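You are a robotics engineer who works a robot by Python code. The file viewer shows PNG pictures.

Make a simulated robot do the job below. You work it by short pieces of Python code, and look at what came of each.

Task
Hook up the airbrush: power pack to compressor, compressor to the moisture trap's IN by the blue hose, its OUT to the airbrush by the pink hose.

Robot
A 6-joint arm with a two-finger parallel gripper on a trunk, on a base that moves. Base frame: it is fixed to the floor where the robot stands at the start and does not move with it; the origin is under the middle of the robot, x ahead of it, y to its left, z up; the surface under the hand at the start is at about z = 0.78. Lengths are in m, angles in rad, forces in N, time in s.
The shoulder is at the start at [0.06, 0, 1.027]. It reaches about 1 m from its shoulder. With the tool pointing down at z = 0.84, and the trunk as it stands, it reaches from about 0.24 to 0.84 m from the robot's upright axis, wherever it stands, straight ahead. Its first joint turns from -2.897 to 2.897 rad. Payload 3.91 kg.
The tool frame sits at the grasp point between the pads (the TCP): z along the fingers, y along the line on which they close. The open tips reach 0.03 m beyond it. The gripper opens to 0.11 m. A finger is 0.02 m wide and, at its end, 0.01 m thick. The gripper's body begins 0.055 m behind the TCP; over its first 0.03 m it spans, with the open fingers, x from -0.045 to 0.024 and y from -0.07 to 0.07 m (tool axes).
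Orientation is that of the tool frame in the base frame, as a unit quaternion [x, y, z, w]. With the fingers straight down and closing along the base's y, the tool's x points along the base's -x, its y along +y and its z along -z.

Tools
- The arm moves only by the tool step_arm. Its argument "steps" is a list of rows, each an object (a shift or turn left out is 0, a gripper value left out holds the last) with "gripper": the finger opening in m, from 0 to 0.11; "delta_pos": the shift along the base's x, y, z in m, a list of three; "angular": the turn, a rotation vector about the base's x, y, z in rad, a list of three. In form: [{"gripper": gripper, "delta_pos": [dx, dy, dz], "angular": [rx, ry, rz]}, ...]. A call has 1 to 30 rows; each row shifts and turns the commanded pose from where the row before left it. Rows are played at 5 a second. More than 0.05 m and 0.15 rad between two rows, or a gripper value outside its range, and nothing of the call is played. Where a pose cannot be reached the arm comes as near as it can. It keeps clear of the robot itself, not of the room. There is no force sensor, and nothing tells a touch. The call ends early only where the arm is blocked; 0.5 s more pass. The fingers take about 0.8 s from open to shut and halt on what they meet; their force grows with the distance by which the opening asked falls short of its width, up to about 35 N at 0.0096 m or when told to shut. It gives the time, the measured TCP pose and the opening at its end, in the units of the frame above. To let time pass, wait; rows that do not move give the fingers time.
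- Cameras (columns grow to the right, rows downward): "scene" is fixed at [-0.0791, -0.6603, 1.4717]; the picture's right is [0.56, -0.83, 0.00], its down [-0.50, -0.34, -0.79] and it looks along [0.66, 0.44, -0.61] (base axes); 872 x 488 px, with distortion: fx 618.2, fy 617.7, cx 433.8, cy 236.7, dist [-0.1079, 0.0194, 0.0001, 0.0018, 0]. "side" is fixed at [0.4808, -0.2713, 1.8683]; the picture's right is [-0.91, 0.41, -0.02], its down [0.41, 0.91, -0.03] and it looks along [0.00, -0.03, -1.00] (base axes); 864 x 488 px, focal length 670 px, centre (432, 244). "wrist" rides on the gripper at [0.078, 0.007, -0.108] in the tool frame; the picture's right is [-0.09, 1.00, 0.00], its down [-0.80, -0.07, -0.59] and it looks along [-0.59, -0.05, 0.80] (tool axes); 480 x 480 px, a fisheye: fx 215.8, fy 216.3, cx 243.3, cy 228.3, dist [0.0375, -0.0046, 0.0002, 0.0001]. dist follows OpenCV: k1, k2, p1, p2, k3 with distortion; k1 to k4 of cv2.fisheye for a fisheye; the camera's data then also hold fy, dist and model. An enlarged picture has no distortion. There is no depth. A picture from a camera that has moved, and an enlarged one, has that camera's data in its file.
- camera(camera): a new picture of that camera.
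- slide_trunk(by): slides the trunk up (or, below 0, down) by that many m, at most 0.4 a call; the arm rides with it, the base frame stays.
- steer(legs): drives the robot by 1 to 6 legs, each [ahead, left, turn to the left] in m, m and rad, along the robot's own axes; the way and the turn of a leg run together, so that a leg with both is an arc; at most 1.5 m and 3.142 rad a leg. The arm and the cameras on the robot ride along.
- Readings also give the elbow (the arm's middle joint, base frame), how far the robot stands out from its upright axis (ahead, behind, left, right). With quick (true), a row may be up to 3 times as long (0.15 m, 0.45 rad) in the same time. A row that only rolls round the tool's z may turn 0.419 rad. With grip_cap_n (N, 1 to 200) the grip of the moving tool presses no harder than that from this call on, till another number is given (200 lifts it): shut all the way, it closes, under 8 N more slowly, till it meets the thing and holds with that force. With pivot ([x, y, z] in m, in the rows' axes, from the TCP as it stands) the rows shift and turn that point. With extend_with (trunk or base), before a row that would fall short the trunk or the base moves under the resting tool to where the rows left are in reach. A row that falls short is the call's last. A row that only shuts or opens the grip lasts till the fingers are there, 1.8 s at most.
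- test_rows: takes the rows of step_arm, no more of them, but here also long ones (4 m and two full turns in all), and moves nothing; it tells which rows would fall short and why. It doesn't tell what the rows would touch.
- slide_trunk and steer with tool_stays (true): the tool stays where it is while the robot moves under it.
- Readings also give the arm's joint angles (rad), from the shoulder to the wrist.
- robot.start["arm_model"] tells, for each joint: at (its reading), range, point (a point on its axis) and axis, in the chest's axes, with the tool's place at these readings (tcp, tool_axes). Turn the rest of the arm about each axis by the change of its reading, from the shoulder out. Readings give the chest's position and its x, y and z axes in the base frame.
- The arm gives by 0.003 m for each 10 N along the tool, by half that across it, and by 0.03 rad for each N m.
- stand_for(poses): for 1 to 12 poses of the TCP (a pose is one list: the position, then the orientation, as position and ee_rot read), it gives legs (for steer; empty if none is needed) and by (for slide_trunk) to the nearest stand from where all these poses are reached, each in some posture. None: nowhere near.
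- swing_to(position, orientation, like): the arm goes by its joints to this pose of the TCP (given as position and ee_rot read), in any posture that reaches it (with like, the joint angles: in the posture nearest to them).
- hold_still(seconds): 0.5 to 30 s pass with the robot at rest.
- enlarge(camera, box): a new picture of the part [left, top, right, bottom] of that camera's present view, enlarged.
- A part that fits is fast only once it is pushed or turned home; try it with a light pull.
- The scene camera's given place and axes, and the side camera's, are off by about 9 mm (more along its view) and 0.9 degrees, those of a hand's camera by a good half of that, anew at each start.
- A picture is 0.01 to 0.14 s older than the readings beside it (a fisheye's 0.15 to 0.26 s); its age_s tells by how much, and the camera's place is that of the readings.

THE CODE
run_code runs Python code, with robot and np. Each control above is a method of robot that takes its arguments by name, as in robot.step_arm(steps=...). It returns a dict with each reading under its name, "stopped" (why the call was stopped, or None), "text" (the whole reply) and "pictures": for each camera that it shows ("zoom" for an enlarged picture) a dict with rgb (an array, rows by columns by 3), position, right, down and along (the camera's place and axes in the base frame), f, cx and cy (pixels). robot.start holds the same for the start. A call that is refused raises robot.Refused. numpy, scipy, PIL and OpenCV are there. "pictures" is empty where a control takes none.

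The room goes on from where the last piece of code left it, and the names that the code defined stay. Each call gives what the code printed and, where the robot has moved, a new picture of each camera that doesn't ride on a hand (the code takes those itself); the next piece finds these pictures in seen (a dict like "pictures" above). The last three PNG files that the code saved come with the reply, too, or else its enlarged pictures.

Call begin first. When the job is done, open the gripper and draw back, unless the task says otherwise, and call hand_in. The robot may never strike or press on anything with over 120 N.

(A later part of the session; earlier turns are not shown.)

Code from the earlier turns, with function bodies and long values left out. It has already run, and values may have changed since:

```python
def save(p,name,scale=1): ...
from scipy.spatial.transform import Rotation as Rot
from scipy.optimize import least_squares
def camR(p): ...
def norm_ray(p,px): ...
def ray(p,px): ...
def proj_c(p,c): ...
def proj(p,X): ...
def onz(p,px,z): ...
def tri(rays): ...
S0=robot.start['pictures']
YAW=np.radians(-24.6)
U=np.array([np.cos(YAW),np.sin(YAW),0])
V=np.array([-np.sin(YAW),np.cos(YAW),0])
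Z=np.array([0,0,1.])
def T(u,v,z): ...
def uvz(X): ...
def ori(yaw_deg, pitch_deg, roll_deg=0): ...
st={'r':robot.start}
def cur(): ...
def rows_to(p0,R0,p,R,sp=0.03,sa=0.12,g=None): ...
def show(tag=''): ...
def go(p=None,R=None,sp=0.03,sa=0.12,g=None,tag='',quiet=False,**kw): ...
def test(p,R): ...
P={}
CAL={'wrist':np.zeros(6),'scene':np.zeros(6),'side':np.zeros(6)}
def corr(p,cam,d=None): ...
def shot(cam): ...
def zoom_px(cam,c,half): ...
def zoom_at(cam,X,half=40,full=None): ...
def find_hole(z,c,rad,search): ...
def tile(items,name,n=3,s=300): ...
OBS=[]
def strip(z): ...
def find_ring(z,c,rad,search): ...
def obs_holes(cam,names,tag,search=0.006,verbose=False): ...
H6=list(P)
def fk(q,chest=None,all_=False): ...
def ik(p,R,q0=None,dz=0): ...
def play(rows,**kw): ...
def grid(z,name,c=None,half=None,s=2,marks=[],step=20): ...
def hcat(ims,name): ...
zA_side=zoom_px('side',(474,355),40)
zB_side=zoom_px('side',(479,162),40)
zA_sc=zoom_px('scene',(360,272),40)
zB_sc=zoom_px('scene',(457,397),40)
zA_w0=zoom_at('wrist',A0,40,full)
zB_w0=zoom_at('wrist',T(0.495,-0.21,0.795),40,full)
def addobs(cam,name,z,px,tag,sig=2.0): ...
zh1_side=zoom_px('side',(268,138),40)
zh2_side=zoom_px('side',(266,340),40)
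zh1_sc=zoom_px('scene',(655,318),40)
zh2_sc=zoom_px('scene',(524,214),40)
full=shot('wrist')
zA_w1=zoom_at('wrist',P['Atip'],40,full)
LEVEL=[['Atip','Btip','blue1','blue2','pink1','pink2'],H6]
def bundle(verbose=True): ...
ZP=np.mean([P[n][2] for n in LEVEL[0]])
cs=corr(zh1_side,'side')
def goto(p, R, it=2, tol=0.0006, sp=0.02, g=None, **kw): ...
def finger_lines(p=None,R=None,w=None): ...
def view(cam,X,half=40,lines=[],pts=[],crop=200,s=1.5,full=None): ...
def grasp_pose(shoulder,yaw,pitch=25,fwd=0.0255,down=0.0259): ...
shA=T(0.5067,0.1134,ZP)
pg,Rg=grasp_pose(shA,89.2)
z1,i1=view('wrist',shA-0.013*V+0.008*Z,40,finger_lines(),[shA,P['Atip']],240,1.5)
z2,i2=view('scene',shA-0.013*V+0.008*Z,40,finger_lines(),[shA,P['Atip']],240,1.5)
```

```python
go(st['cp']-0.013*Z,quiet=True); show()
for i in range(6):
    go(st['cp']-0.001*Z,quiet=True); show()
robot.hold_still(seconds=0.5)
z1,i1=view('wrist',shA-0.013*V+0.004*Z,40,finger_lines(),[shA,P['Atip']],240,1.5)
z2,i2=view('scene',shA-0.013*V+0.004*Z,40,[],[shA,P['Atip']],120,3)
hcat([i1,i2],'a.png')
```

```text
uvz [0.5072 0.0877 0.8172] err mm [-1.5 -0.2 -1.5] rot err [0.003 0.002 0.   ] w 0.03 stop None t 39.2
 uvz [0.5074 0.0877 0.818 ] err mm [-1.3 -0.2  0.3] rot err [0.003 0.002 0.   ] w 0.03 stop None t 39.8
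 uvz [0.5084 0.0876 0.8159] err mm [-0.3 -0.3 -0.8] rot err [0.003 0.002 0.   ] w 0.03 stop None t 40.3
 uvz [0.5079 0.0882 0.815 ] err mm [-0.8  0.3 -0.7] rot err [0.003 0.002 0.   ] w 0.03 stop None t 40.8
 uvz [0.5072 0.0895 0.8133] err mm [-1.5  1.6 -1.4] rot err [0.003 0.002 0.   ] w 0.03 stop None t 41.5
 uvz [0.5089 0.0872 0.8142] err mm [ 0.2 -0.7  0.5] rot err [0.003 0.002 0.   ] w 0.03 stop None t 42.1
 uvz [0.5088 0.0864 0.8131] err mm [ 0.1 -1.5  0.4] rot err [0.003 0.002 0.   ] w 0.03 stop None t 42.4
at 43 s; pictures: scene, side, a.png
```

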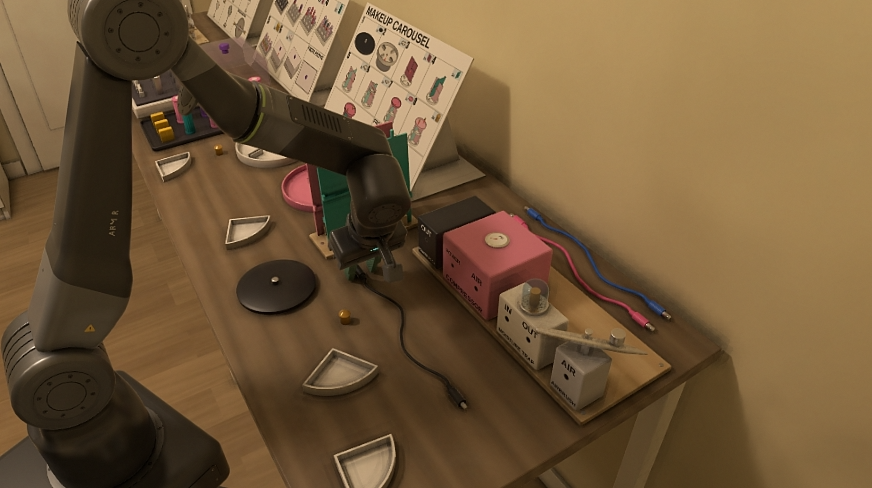

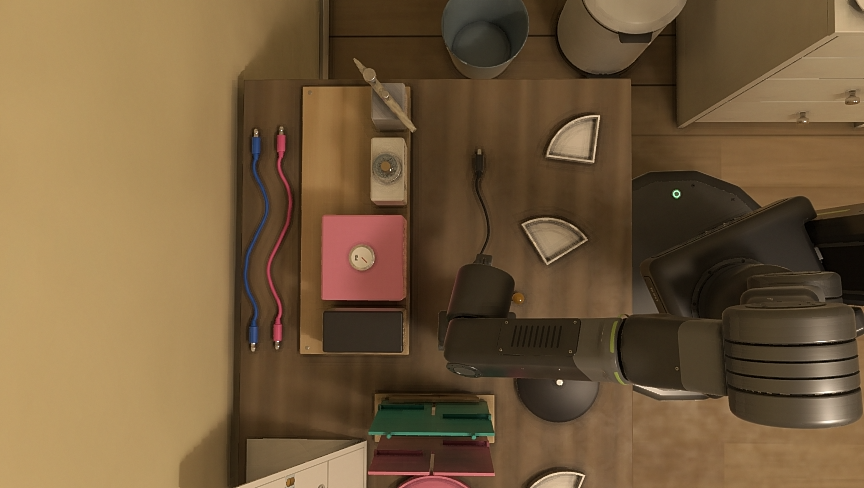

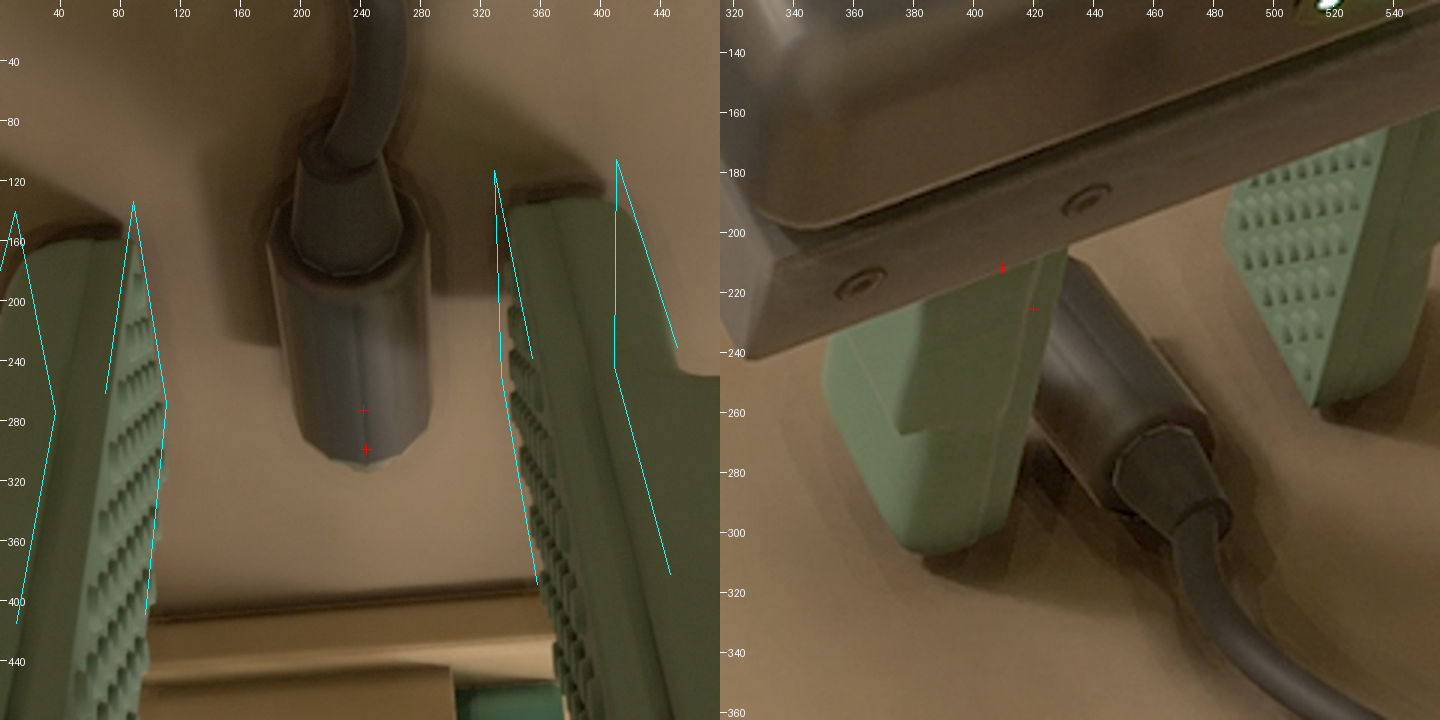

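```python
def wait(s=0.5):
    st['r']=robot.hold_still(seconds=s)
def grip(w,**kw):
    play([{'gripper':float(w)}],**kw); play([{}]*2); print('width',st['r']['width'])
go(st['cp']-0.0022*U-0.0003*Z); print(uvz(st['cp']))
grip(0.018); grip(0.0)
wait()
zg0=zoom_px('wrist',(246,205),40)
go(st['cp']+0.03*Z,sp=0.01); wait()
zg1=zoom_px('wrist',(246,205),40)
p,R=cur()
z2,i2=view('scene',p+R@np.array([0,0,0.025]),40,[],[],120,2)
hcat([grid(zg0,None,(240,240),160,1.5,step=40),grid(zg1,None,(240,240),160,1.5,step=40),i2],'a.png')
```

```text
uvz [0.5054 0.0876 0.8119] err mm [-1.1 -0.3 -0.5] rot err [0.003 0.002 0.   ] w 0.03 stop None t 43.3
[0.5065 0.0879 0.8124]
width 0.0178
width 0.0118
 uvz [0.5047 0.0885 0.8419] err mm [-1.8  0.6 -0.5] rot err [0.003 0.006 0.004] w 0.0118 stop None t 47.6
at 48 s; pictures: scene, side, a.png
```

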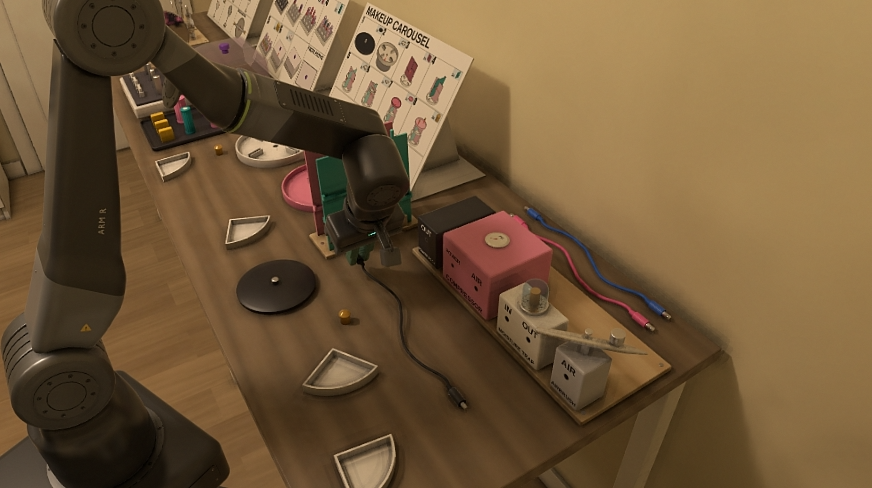

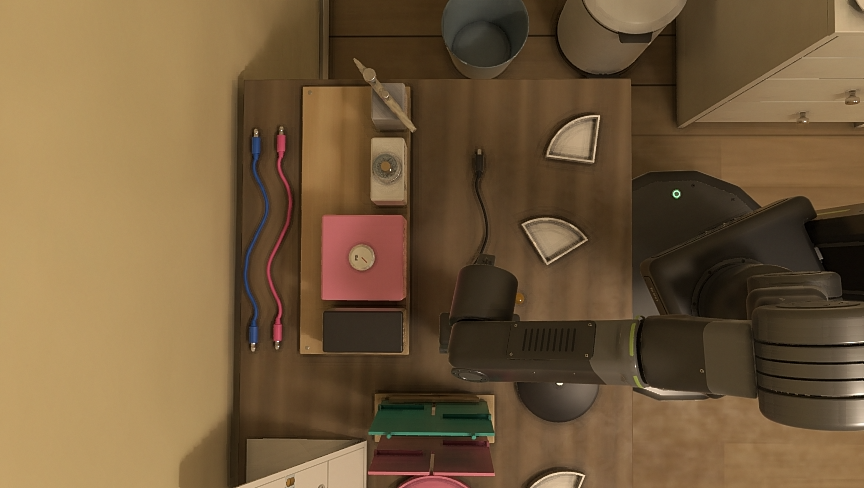

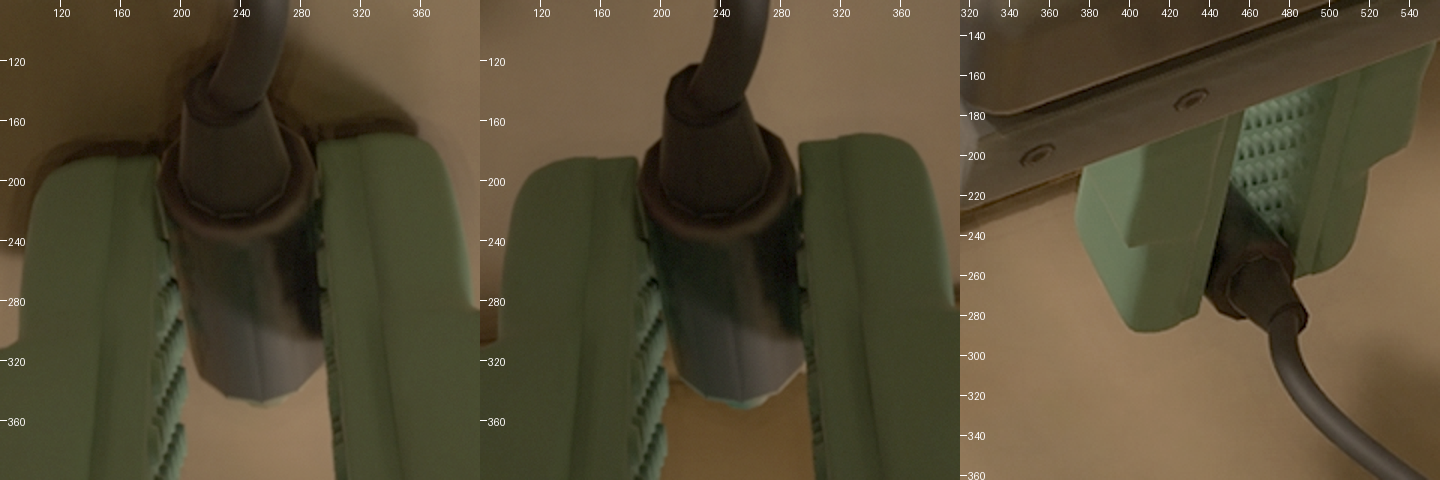

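```python
SC=corr(S0['scene'],'scene');SD=corr(S0['side'],'side')
for n,ps,pc in [('green top back',(370,433),(408,133)),('green top front',(493,434),(317,157)),('brush tail',(414,129),(546.5,332.5)),('brush nose',(355,59),(647,353.5)),('comp top FR',(405,216),(492,276)),('comp top BR',(322,215),(552,249)),('dome top',(385,166),(535,285)),('bead',(518,297),(344,313)),('cup',(369,75),(619,333))]:
    X,e=tri([ray(SD,ps),ray(SC,pc)]);print(n,uvz(X),np.round(e[0],4))
# in-hand plug: shoulder and direction in the tool frame
def inhand(fwd,down,pitch=25,lat=0):
    R=ori(0,pitch); return R.T@(fwd*U-down*Z+lat*V), R.T@U
HS,HD=inhand(0.0255,0.0229)
NY=0.3
N=Rot.from_rotvec(Z*np.radians(NY)).apply(U); LV=np.cross(Z,N)
def pose_for(hole,gap,R):  # gap: shoulder to face
    return hole-gap*N-R@HS
R0=ori(NY,25)
go(T(0.51,0.07,0.865),ori(60,25),sp=0.015,sa=0.1)
go(pose_for(P['pOUT'],0.034,R0),R0,sp=0.015,sa=0.1); wait()
def plug_lines(sh,d,cam_pos,pin=(0.009,0.00275)):
    L=[]; vdir=sh-cam_pos; s=np.cross(d,vdir); s/=np.linalg.norm(s); t=np.cross(d,s)
    th=np.linspace(0,2*np.pi,25)
    def circ(a,r): return np.array([sh+a*d+r*(np.cos(x)*s+np.sin(x)*t) for x in th])
    L+=[circ(0,0.0065),circ(-0.0266,0.0065),circ(-0.0366,0.0033),circ(pin[0],pin[1]*0.5)]
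    for k in (1,-1):
        L.append(np.array([sh+k*0.0065*s,sh-0.0266*d+k*0.0065*s]))
        L.append(np.array([sh+k*pin[1]*s,sh+(pin[0]-0.0025)*d+k*pin[1]*s,sh+pin[0]*d+k*pin[1]*0.5*s]))
    return L
def look2(hole,name='a.png',pin=(0.009,0.00275),overlay=True):
    p,R=cur(); sh=p+R@HS; d=R@HD; out={}; ims=[]
    for cam in ('wrist','scene'):
        full=shot(cam) if cam=='wrist' else S0[cam]
        cpos=corr(full,cam)['position']
        z,im=view(cam,(sh-0.02*d+P[hole])/2,40,plug_lines(sh,d,cpos,pin) if overlay else [],[P[hole]],190 if cam=='wrist' else 152,2 if cam=='wrist' else 2.5,full)
        out[cam]=z; ims.append(im)
    hcat(ims,name); return out
L=look2('pOUT')
```

```text
green top back [0.6533 0.1822 0.971 ] 0.0016
green top front [0.4894 0.181  0.9757] 0.0005
brush tail [ 0.606  -0.2417  0.8875] 0.0054
brush nose [ 0.6897 -0.3411  0.8905] 0.0007
comp top FR [ 0.6166 -0.1128  0.8842] 0.0033
comp top BR [ 0.7353 -0.1111  0.8823] 0.001
dome top [ 0.6416 -0.1808  0.9065] 0.0003
bead [0.4388 0.0101 0.8017] 0.0009
cup [ 0.6659 -0.3108  0.9137] 0.0005
 uvz [0.5096 0.0691 0.8651] err mm [-0.4 -0.9  0.1] rot err [ 0.004 -0.003  0.008] w 0.0118 stop None t 49.7
 uvz [0.5551 0.0591 0.86  ] err mm [-0.8 -0.4 -0.8] rot err [-0.005 -0.002 -0.004] w 0.0118 stop None t 52.3
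at 55 s; pictures: scene, side, a.png
```

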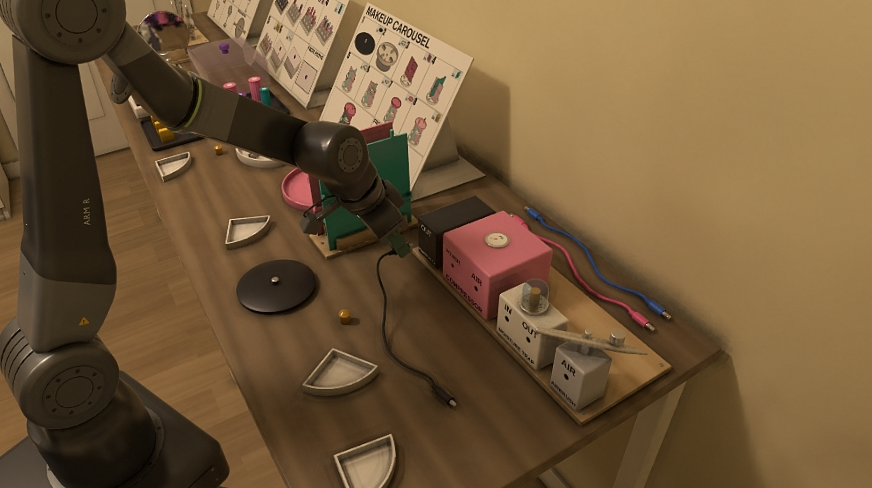

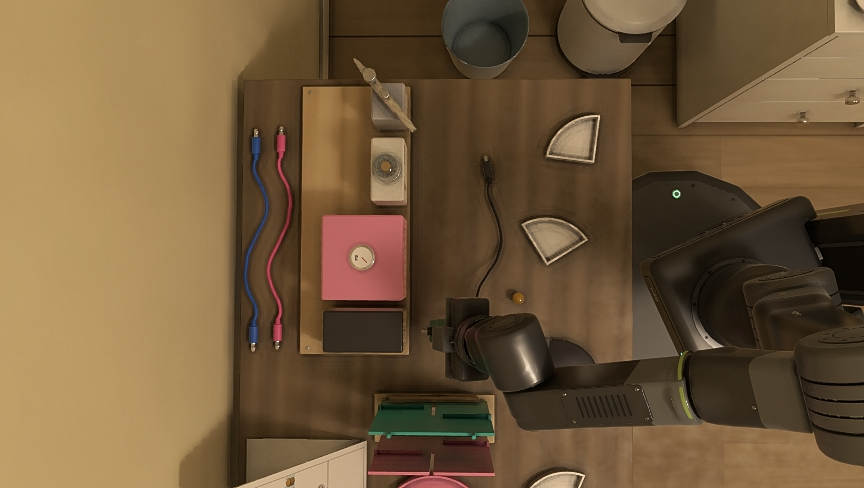

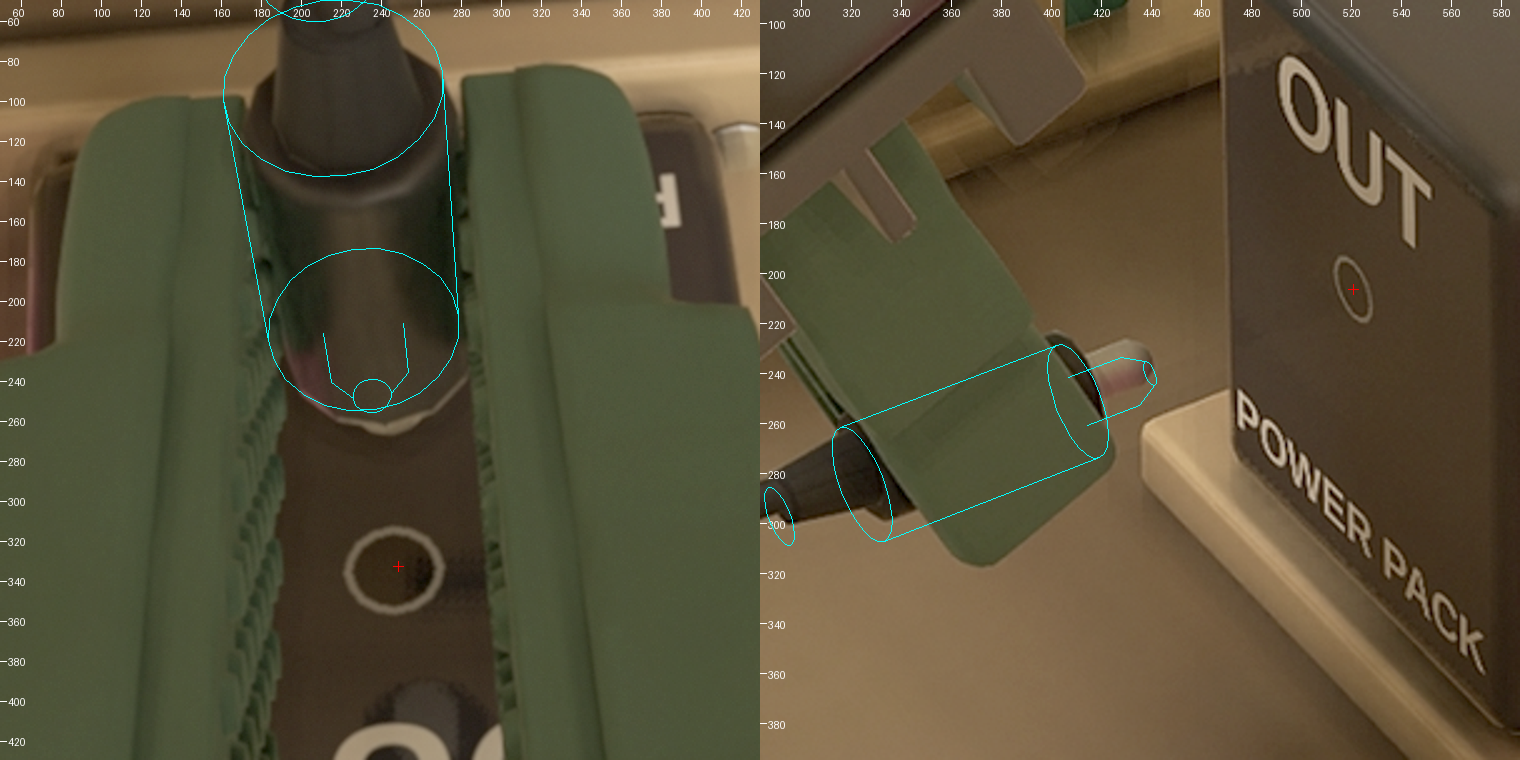

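```python
def tied(z,cam,hole,px=None):
    zc=corr(z,cam); c=proj(zc,P[hole])
    if px is None:
        k=max(np.linalg.norm(proj(zc,P[hole]+0.001*V)-c),np.linalg.norm(proj(zc,P[hole]+0.001*Z)-c))*1000
        res=(find_ring if hole=='pOUT' else find_hole)(z,c,0.0035*k,0.003*k)
        if res is None or not(0.97<res[2]<1.03): print(cam,'hole not found',res); return zc
        px=res[0]
    o,d=ray(zc,px); w=P[hole]-o; sft=w-d*(w@d); zc['position']=o+sft
    print(cam,'hole px',np.round(px,1),'shift mm',uvz(sft*1000).round(2)); return zc
def fit_plug(L,hole,picks,hp={},pin=(0.009,0.00275),name='a.png'):
    p,R=cur(); sh0=p+R@HS; d0=R@HD
    cams={c:(tied(L[c],c,hole,hp.get(c)) if c=='wrist' else corr(L[c],c)) for c in L}
    def res(x):
        sh=sh0+x[:3]; d=d0+x[3]*LV+x[4]*Z; d/=np.linalg.norm(d); out=[]
        for c,a,px in picks:
            o,r=ray(cams[c],px); out+=list(np.cross(sh+a*d-o,r)/0.00025)
        return np.r_[out,x[3:]/0.03,x[:3]/0.005]
    s=least_squares(res,np.zeros(5),x_scale=[.001,.001,.001,.03,.03]); x=s.x
    sh=sh0+x[:3]; d=d0+x[3]*LV+x[4]*Z; d/=np.linalg.norm(d)
    tip=sh+pin[0]*d; e=tip-P[hole]
    print('res',np.round(s.fun[:-5]*0.25,2))
    print('tip rel hole (n,lat,z) mm',np.round(np.array([e@N,e@LV,e[2]])*1000,2),'dir deg (yaw,pitch)',np.degrees([d@LV,d[2]]).round(2))
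    ims=[]
    for c in L:
        zc=cams[c]; h,w=zc['rgb'].shape[:2]
        marks=[(np.array([proj(zc,x) for x in l]),'cyan') for l in plug_lines(sh,d,zc['position'],pin)]+[(proj(zc,P[hole]),'red')]
        ims.append(grid(zc,None,(w//2,h//2),190 if c=='wrist' else 152,2 if c=='wrist' else 2.5,marks))
    hcat(ims,name)
    return sh,d
sh,d=fit_plug(L,'pOUT',[('scene',0.009,(438.5,233.5)),('wrist',0.009,(242,258.5)),('wrist',-0.0266,(226.5,106)),('scene',-0.0266,(324,278))],name='b.png')
zs=zoom_at('side',sh,40); zc=corr(zs,'side')
grid(zs,'c.png',(432,244),150,2.5,[(np.array([proj(zc,x) for x in l]),'cyan') for l in plug_lines(sh,d,zc['position'])]+[(proj(zc,P['pOUT']),'red')])
```

```text
wrist hole px [246.5 334.8] shift mm [-0.12  0.37 -0.26]
res [ 0.07  0.07  0.12 -0.04 -0.   -0.06  0.02 -0.12  0.09 -0.12  0.04 -0.08]
tip rel hole (n,lat,z) mm [-25.46   0.86   0.69] dir deg (yaw,pitch) [-0.24  0.21]
at 55 s; pictures: b.png, c.png
```

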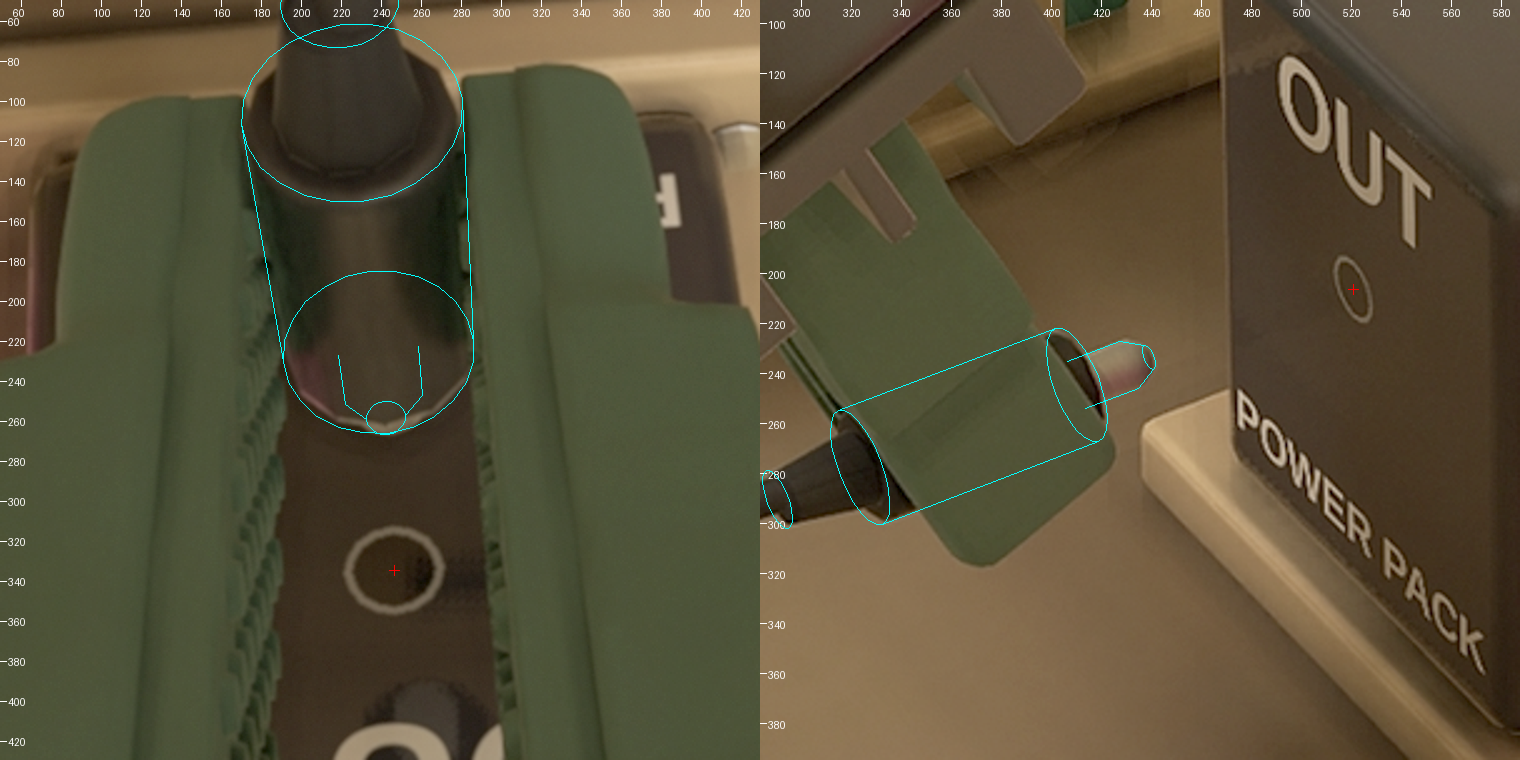

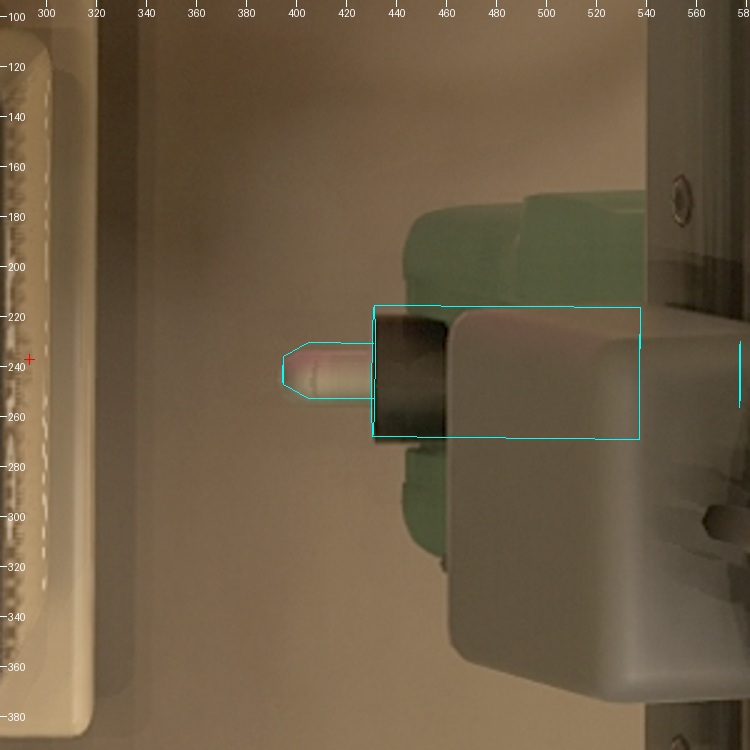

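```python
def set_inhand(sh,d):
    global HS,HD
    HS=st['cR'].T@(sh-st['cp']); HD=st['cR'].T@d
def look2(hole,name='a.png',pin=(0.009,0.00275),overlay=True,usecmd=True):
    p,R=(st['cp'],st['cR']) if usecmd else cur(); sh=p+R@HS; d=R@HD; out={}; ims=[]
    for cam in ('wrist','scene'):
        full=shot(cam) if cam=='wrist' else S0[cam]
        cpos=corr(full,cam)['position']
        z,im=view(cam,(sh-0.02*d+P[hole])/2,40,plug_lines(sh,d,cpos,pin) if overlay else [],[P[hole]] if overlay else [],190 if cam=='wrist' else 152,2 if cam=='wrist' else 2.5,full)
        out[cam]=z; ims.append(im)
    hcat(ims,name); return out
set_inhand(sh,d); print(HS,HD)
go(pose_for(P['pOUT'],0.012,st['cR']),sp=0.006); wait()
L=look2('pOUT',overlay=False)
grid(L['scene'],'b.png',(460,235),70,5,[(np.array([proj(corr(L['scene'],'scene'),P['pOUT']-a*N) for a in (0,0.03)]),'cyan')])
```

```text
[-0.01329634  0.00089522  0.03073846] [-0.90783281 -0.00416658  0.41931162]
 uvz [0.5773 0.0576 0.8604] err mm [-1.1 -1.1  0.3] rot err [-0.003 -0.     0.   ] w 0.0118 stop None t 56.5
at 57 s; pictures: scene, side, a.png, b.png
```

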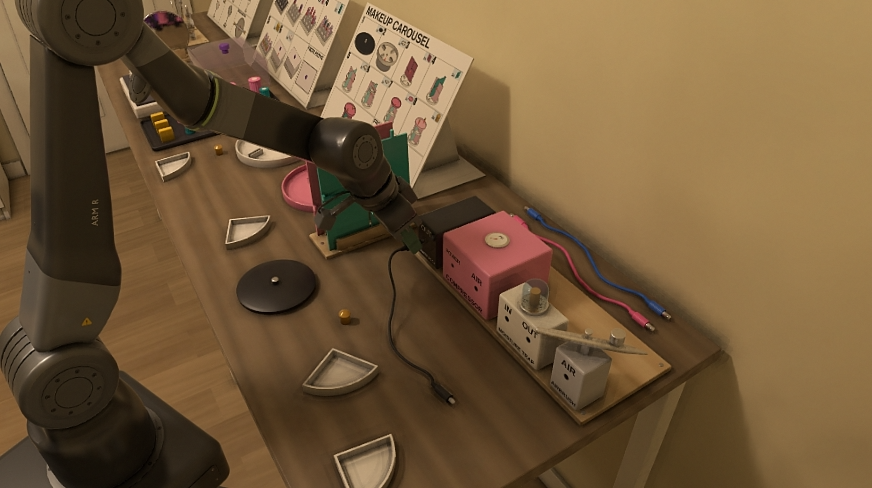

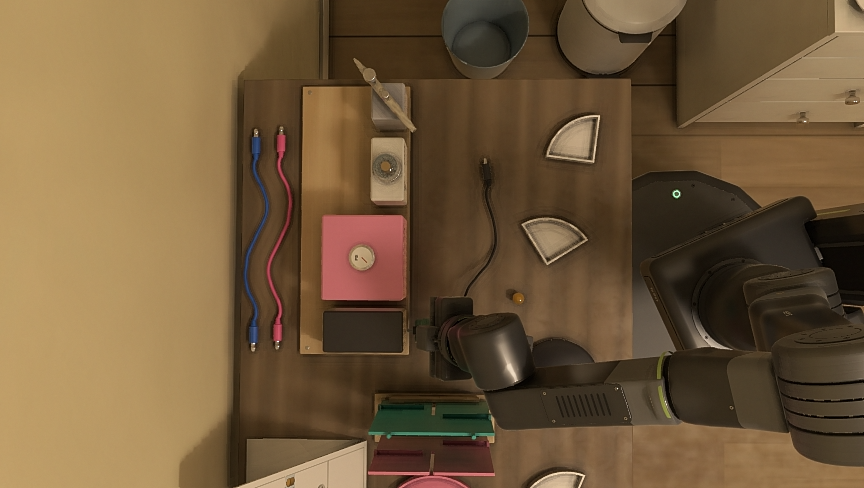

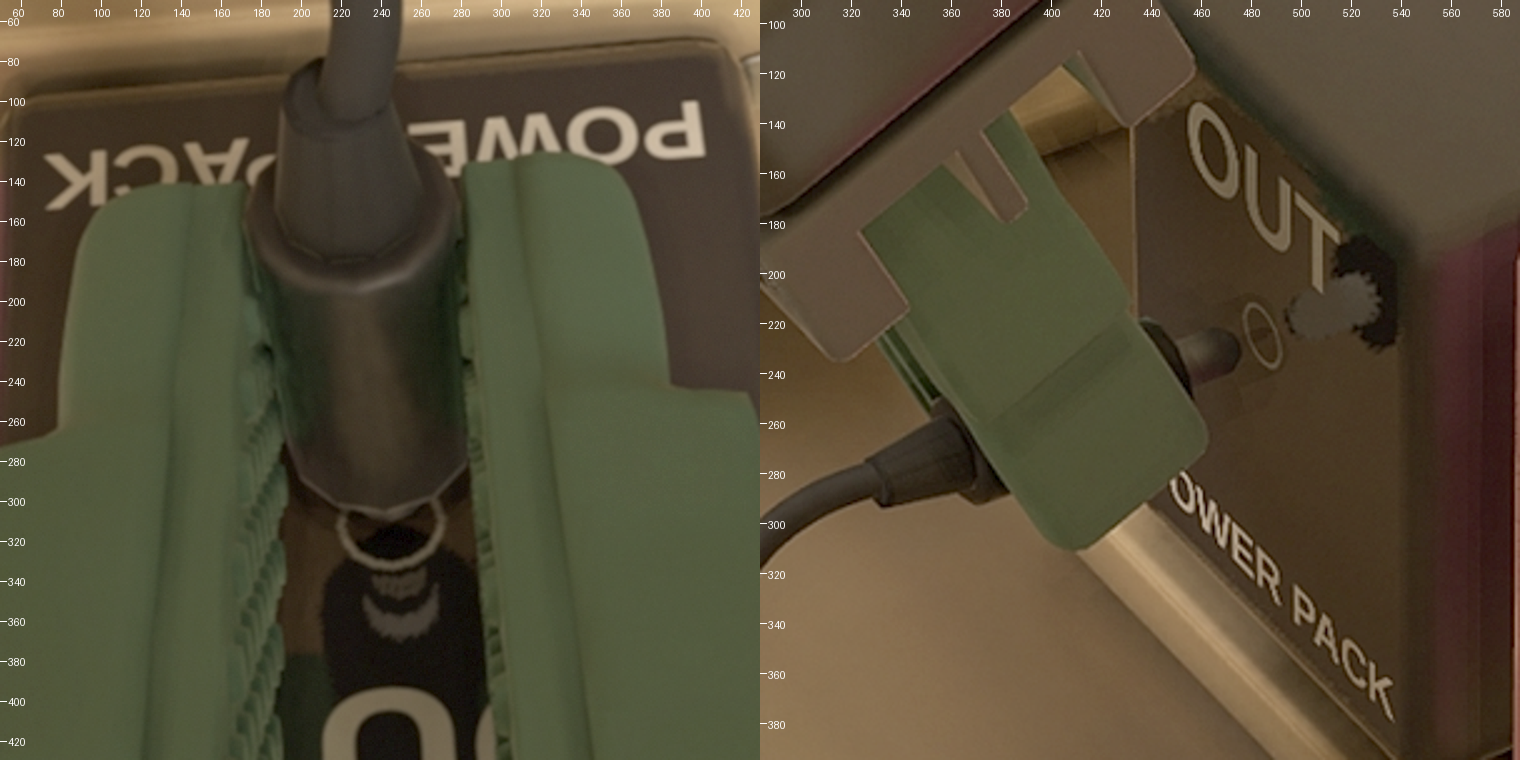

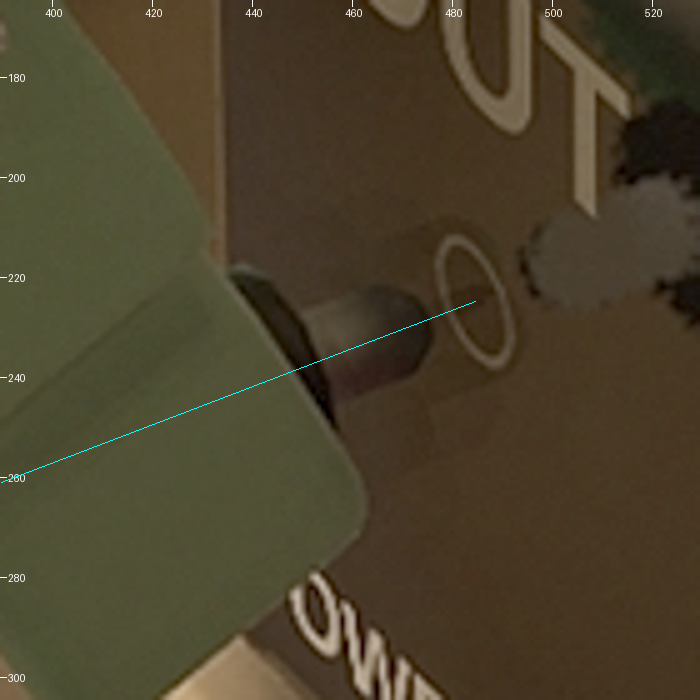

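```python
def peek(hole,half=70,s=3.5):
    z=zoom_at('scene',P[hole]-0.012*N,40); zc=corr(z,'scene'); c=proj(zc,P[hole]-0.012*N)
    return grid(z,None,c,half,s,[(proj(zc,P[hole]),'red')])
def push(mm,step=0.002):
    go(st['cp']+N*mm/1000,sp=step,quiet=True); wait(); show('push')
go(st['cp']-0.0003*Z,quiet=True)
ims=[]
push(7); ims.append(peek('pOUT'))
push(3); ims.append(peek('pOUT'))
push(3); ims.append(peek('pOUT'))
hcat(ims,'a.png')
```

```text
push uvz [0.5828 0.059  0.8599] err mm [-2.6  0.3  0.1] rot err [-0.001  0.002  0.001] w 0.0118 stop None t 59.7
push uvz [0.5843 0.0595 0.8609] err mm [-4.1  0.8  1.1] rot err [0.004 0.005 0.002] w 0.0118 stop None t 61.2
push uvz [0.5864 0.0584 0.8601] err mm [-5.  -0.4  0.3] rot err [0.002 0.007 0.001] w 0.0118 stop None t 62.6
at 63 s; pictures: scene, side, a.png
```

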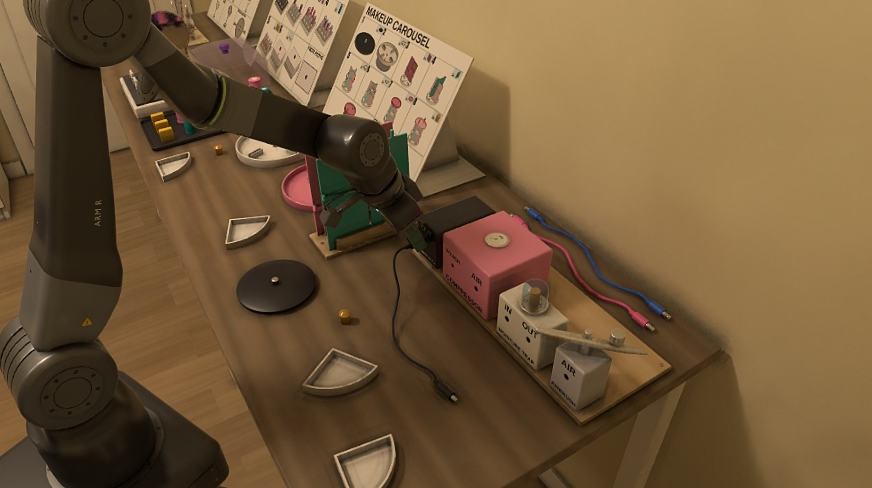

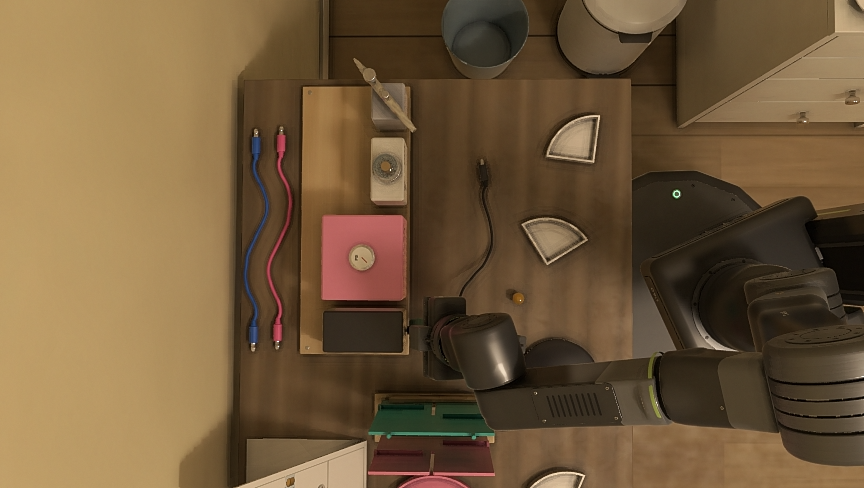

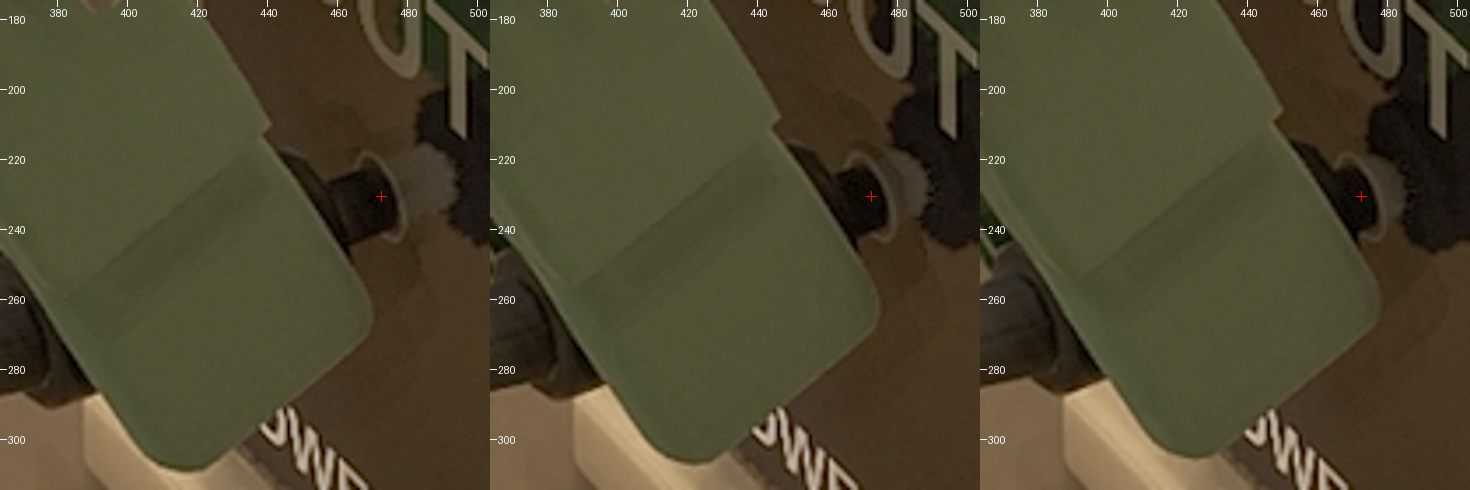

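```python
def top(hole,half=70,s=4):
    z=zoom_at('side',P[hole]-0.012*N,40); zc=corr(z,'side'); c=proj(zc,P[hole]-0.012*N)
    return grid(z,None,c,half,s,[(proj(zc,P[hole]),'red')])
def wr(): return grid(zoom_px('wrist',(246,205),40),None,(240,240),140,2)
hcat([top('pOUT'),wr(),grid(zg1,None,(240,240),140,2)],'a.png')
for i in range(4): wait(); show()
```

```text
uvz [0.5864 0.0584 0.8601] err mm [-5.  -0.4  0.3] rot err [0.002 0.007 0.001] w 0.0118 stop None t 63.1
 uvz [0.5864 0.0584 0.8601] err mm [-5.  -0.4  0.3] rot err [0.002 0.007 0.001] w 0.0118 stop None t 63.6
 uvz [0.5864 0.0584 0.8601] err mm [-5.  -0.4  0.3] rot err [0.002 0.007 0.001] w 0.0118 stop None t 64.2
 uvz [0.5864 0.0584 0.8601] err mm [-5.  -0.4  0.3] rot err [0.002 0.007 0.001] w 0.0118 stop None t 64.7
at 65 s; pictures: scene, side, a.png
```

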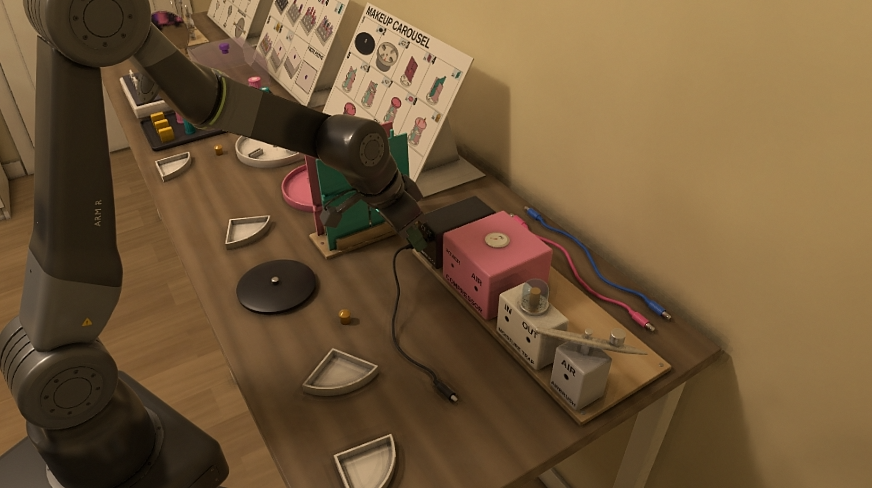

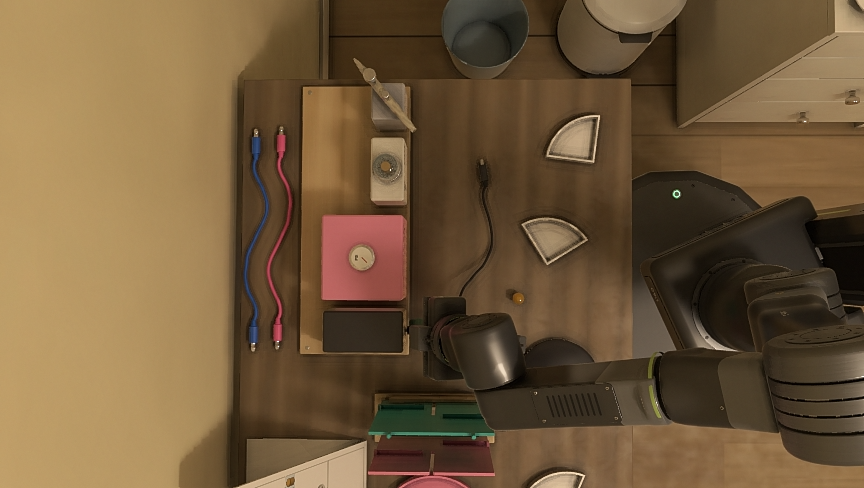

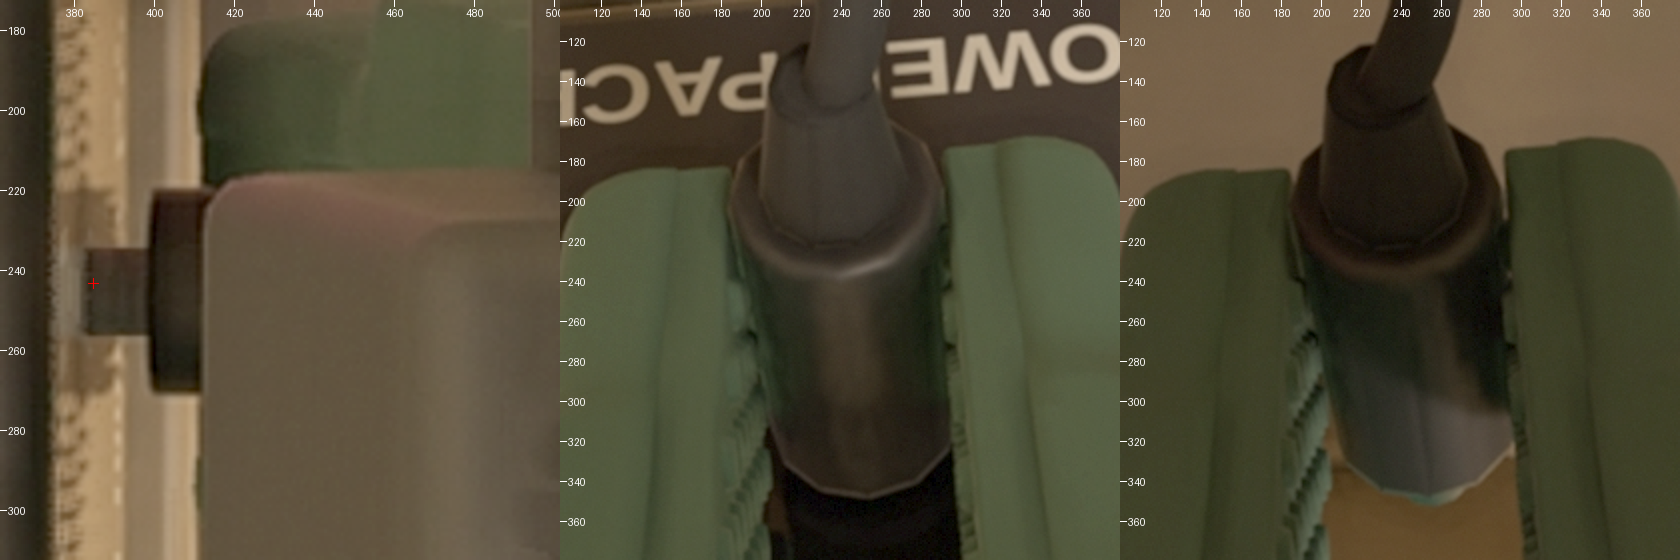

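```python
ims=[]
for i in range(2):
    push(2); ims.append(top('pOUT'))
hcat(ims+[wr()],'a.png')
```

```text
push uvz [0.5889 0.0586 0.8593] err mm [-4.5 -0.2 -0.5] rot err [0.    0.005 0.001] w 0.0118 stop None t 65.7
push uvz [0.5903 0.0594 0.8597] err mm [-5.1  0.6 -0.1] rot err [0.    0.005 0.001] w 0.0118 stop None t 67.9
at 68 s; pictures: scene, side, a.png
```

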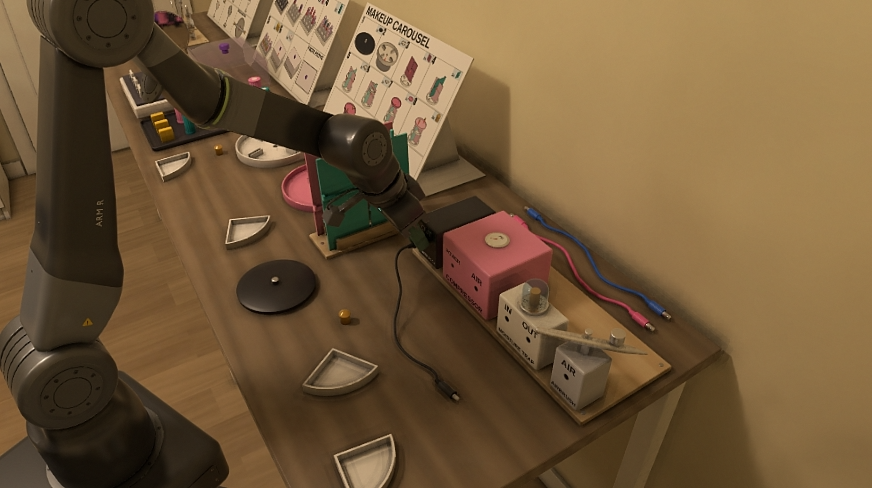

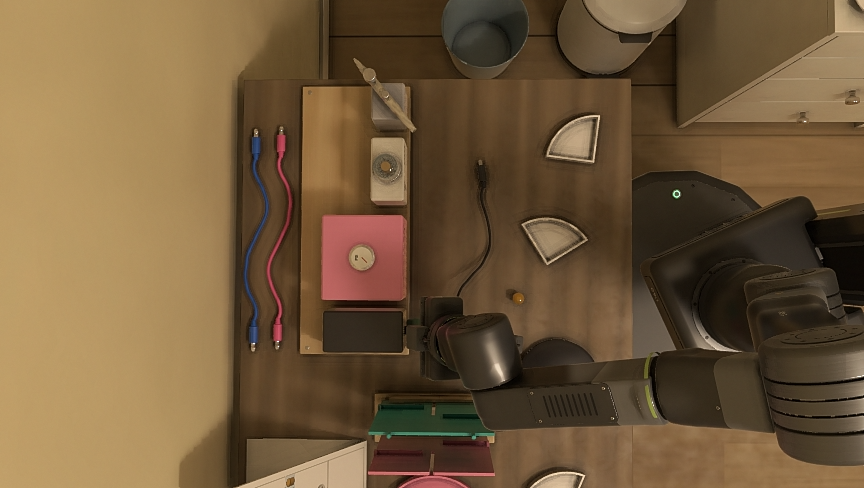

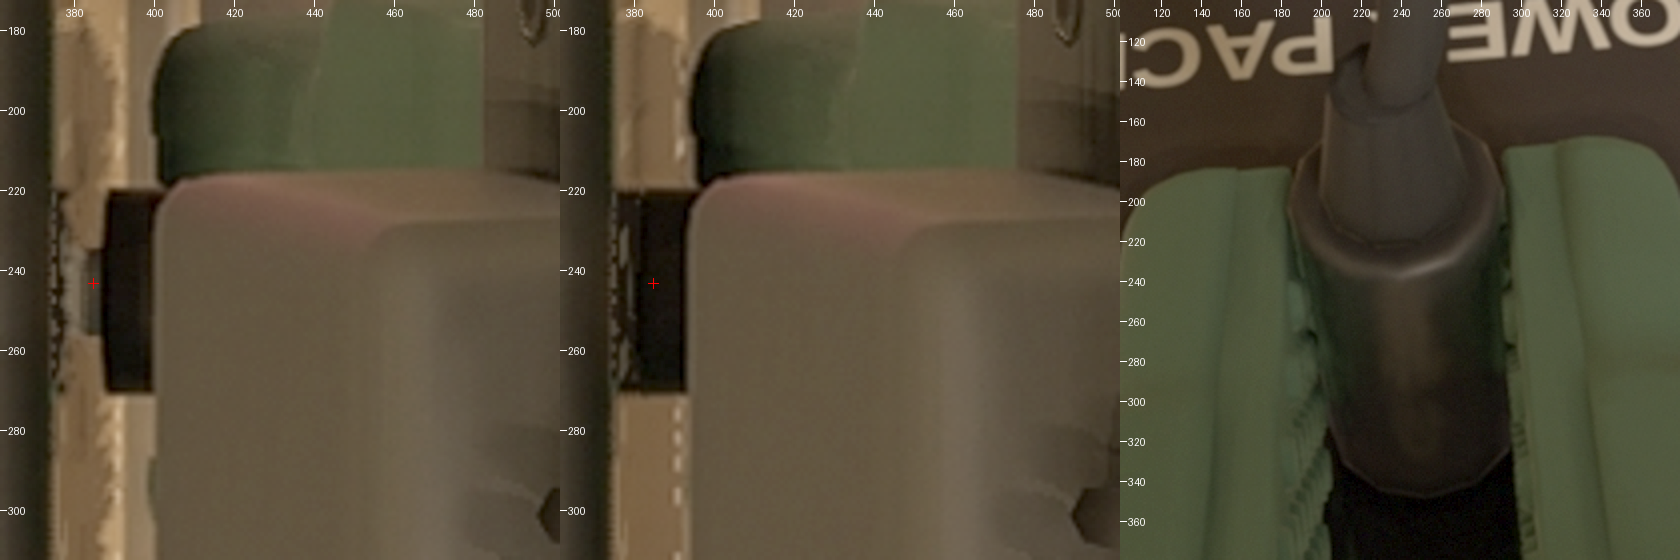

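```python
ims=[]
push(1.5); ims.append(top('pOUT',60))
push(-5.5); ims.append(top('pOUT',60))
push(-1.2); ims.append(top('pOUT',60))
hcat(ims,'a.png')
```

```text
push uvz [0.5904 0.0595 0.8597] err mm [-6.5  0.7 -0.1] rot err [0.003 0.009 0.001] w 0.0118 stop None t 68.8
push uvz [0.5902 0.0596 0.8594] err mm [-1.2  0.8 -0.4] rot err [-0.005 -0.002 -0.   ] w 0.0118 stop None t 70.2
push uvz [0.5901 0.0595 0.8594] err mm [-0.1  0.8 -0.4] rot err [-0.005 -0.002 -0.   ] w 0.0118 stop None t 71.2
at 71 s; pictures: scene, side, a.png
```

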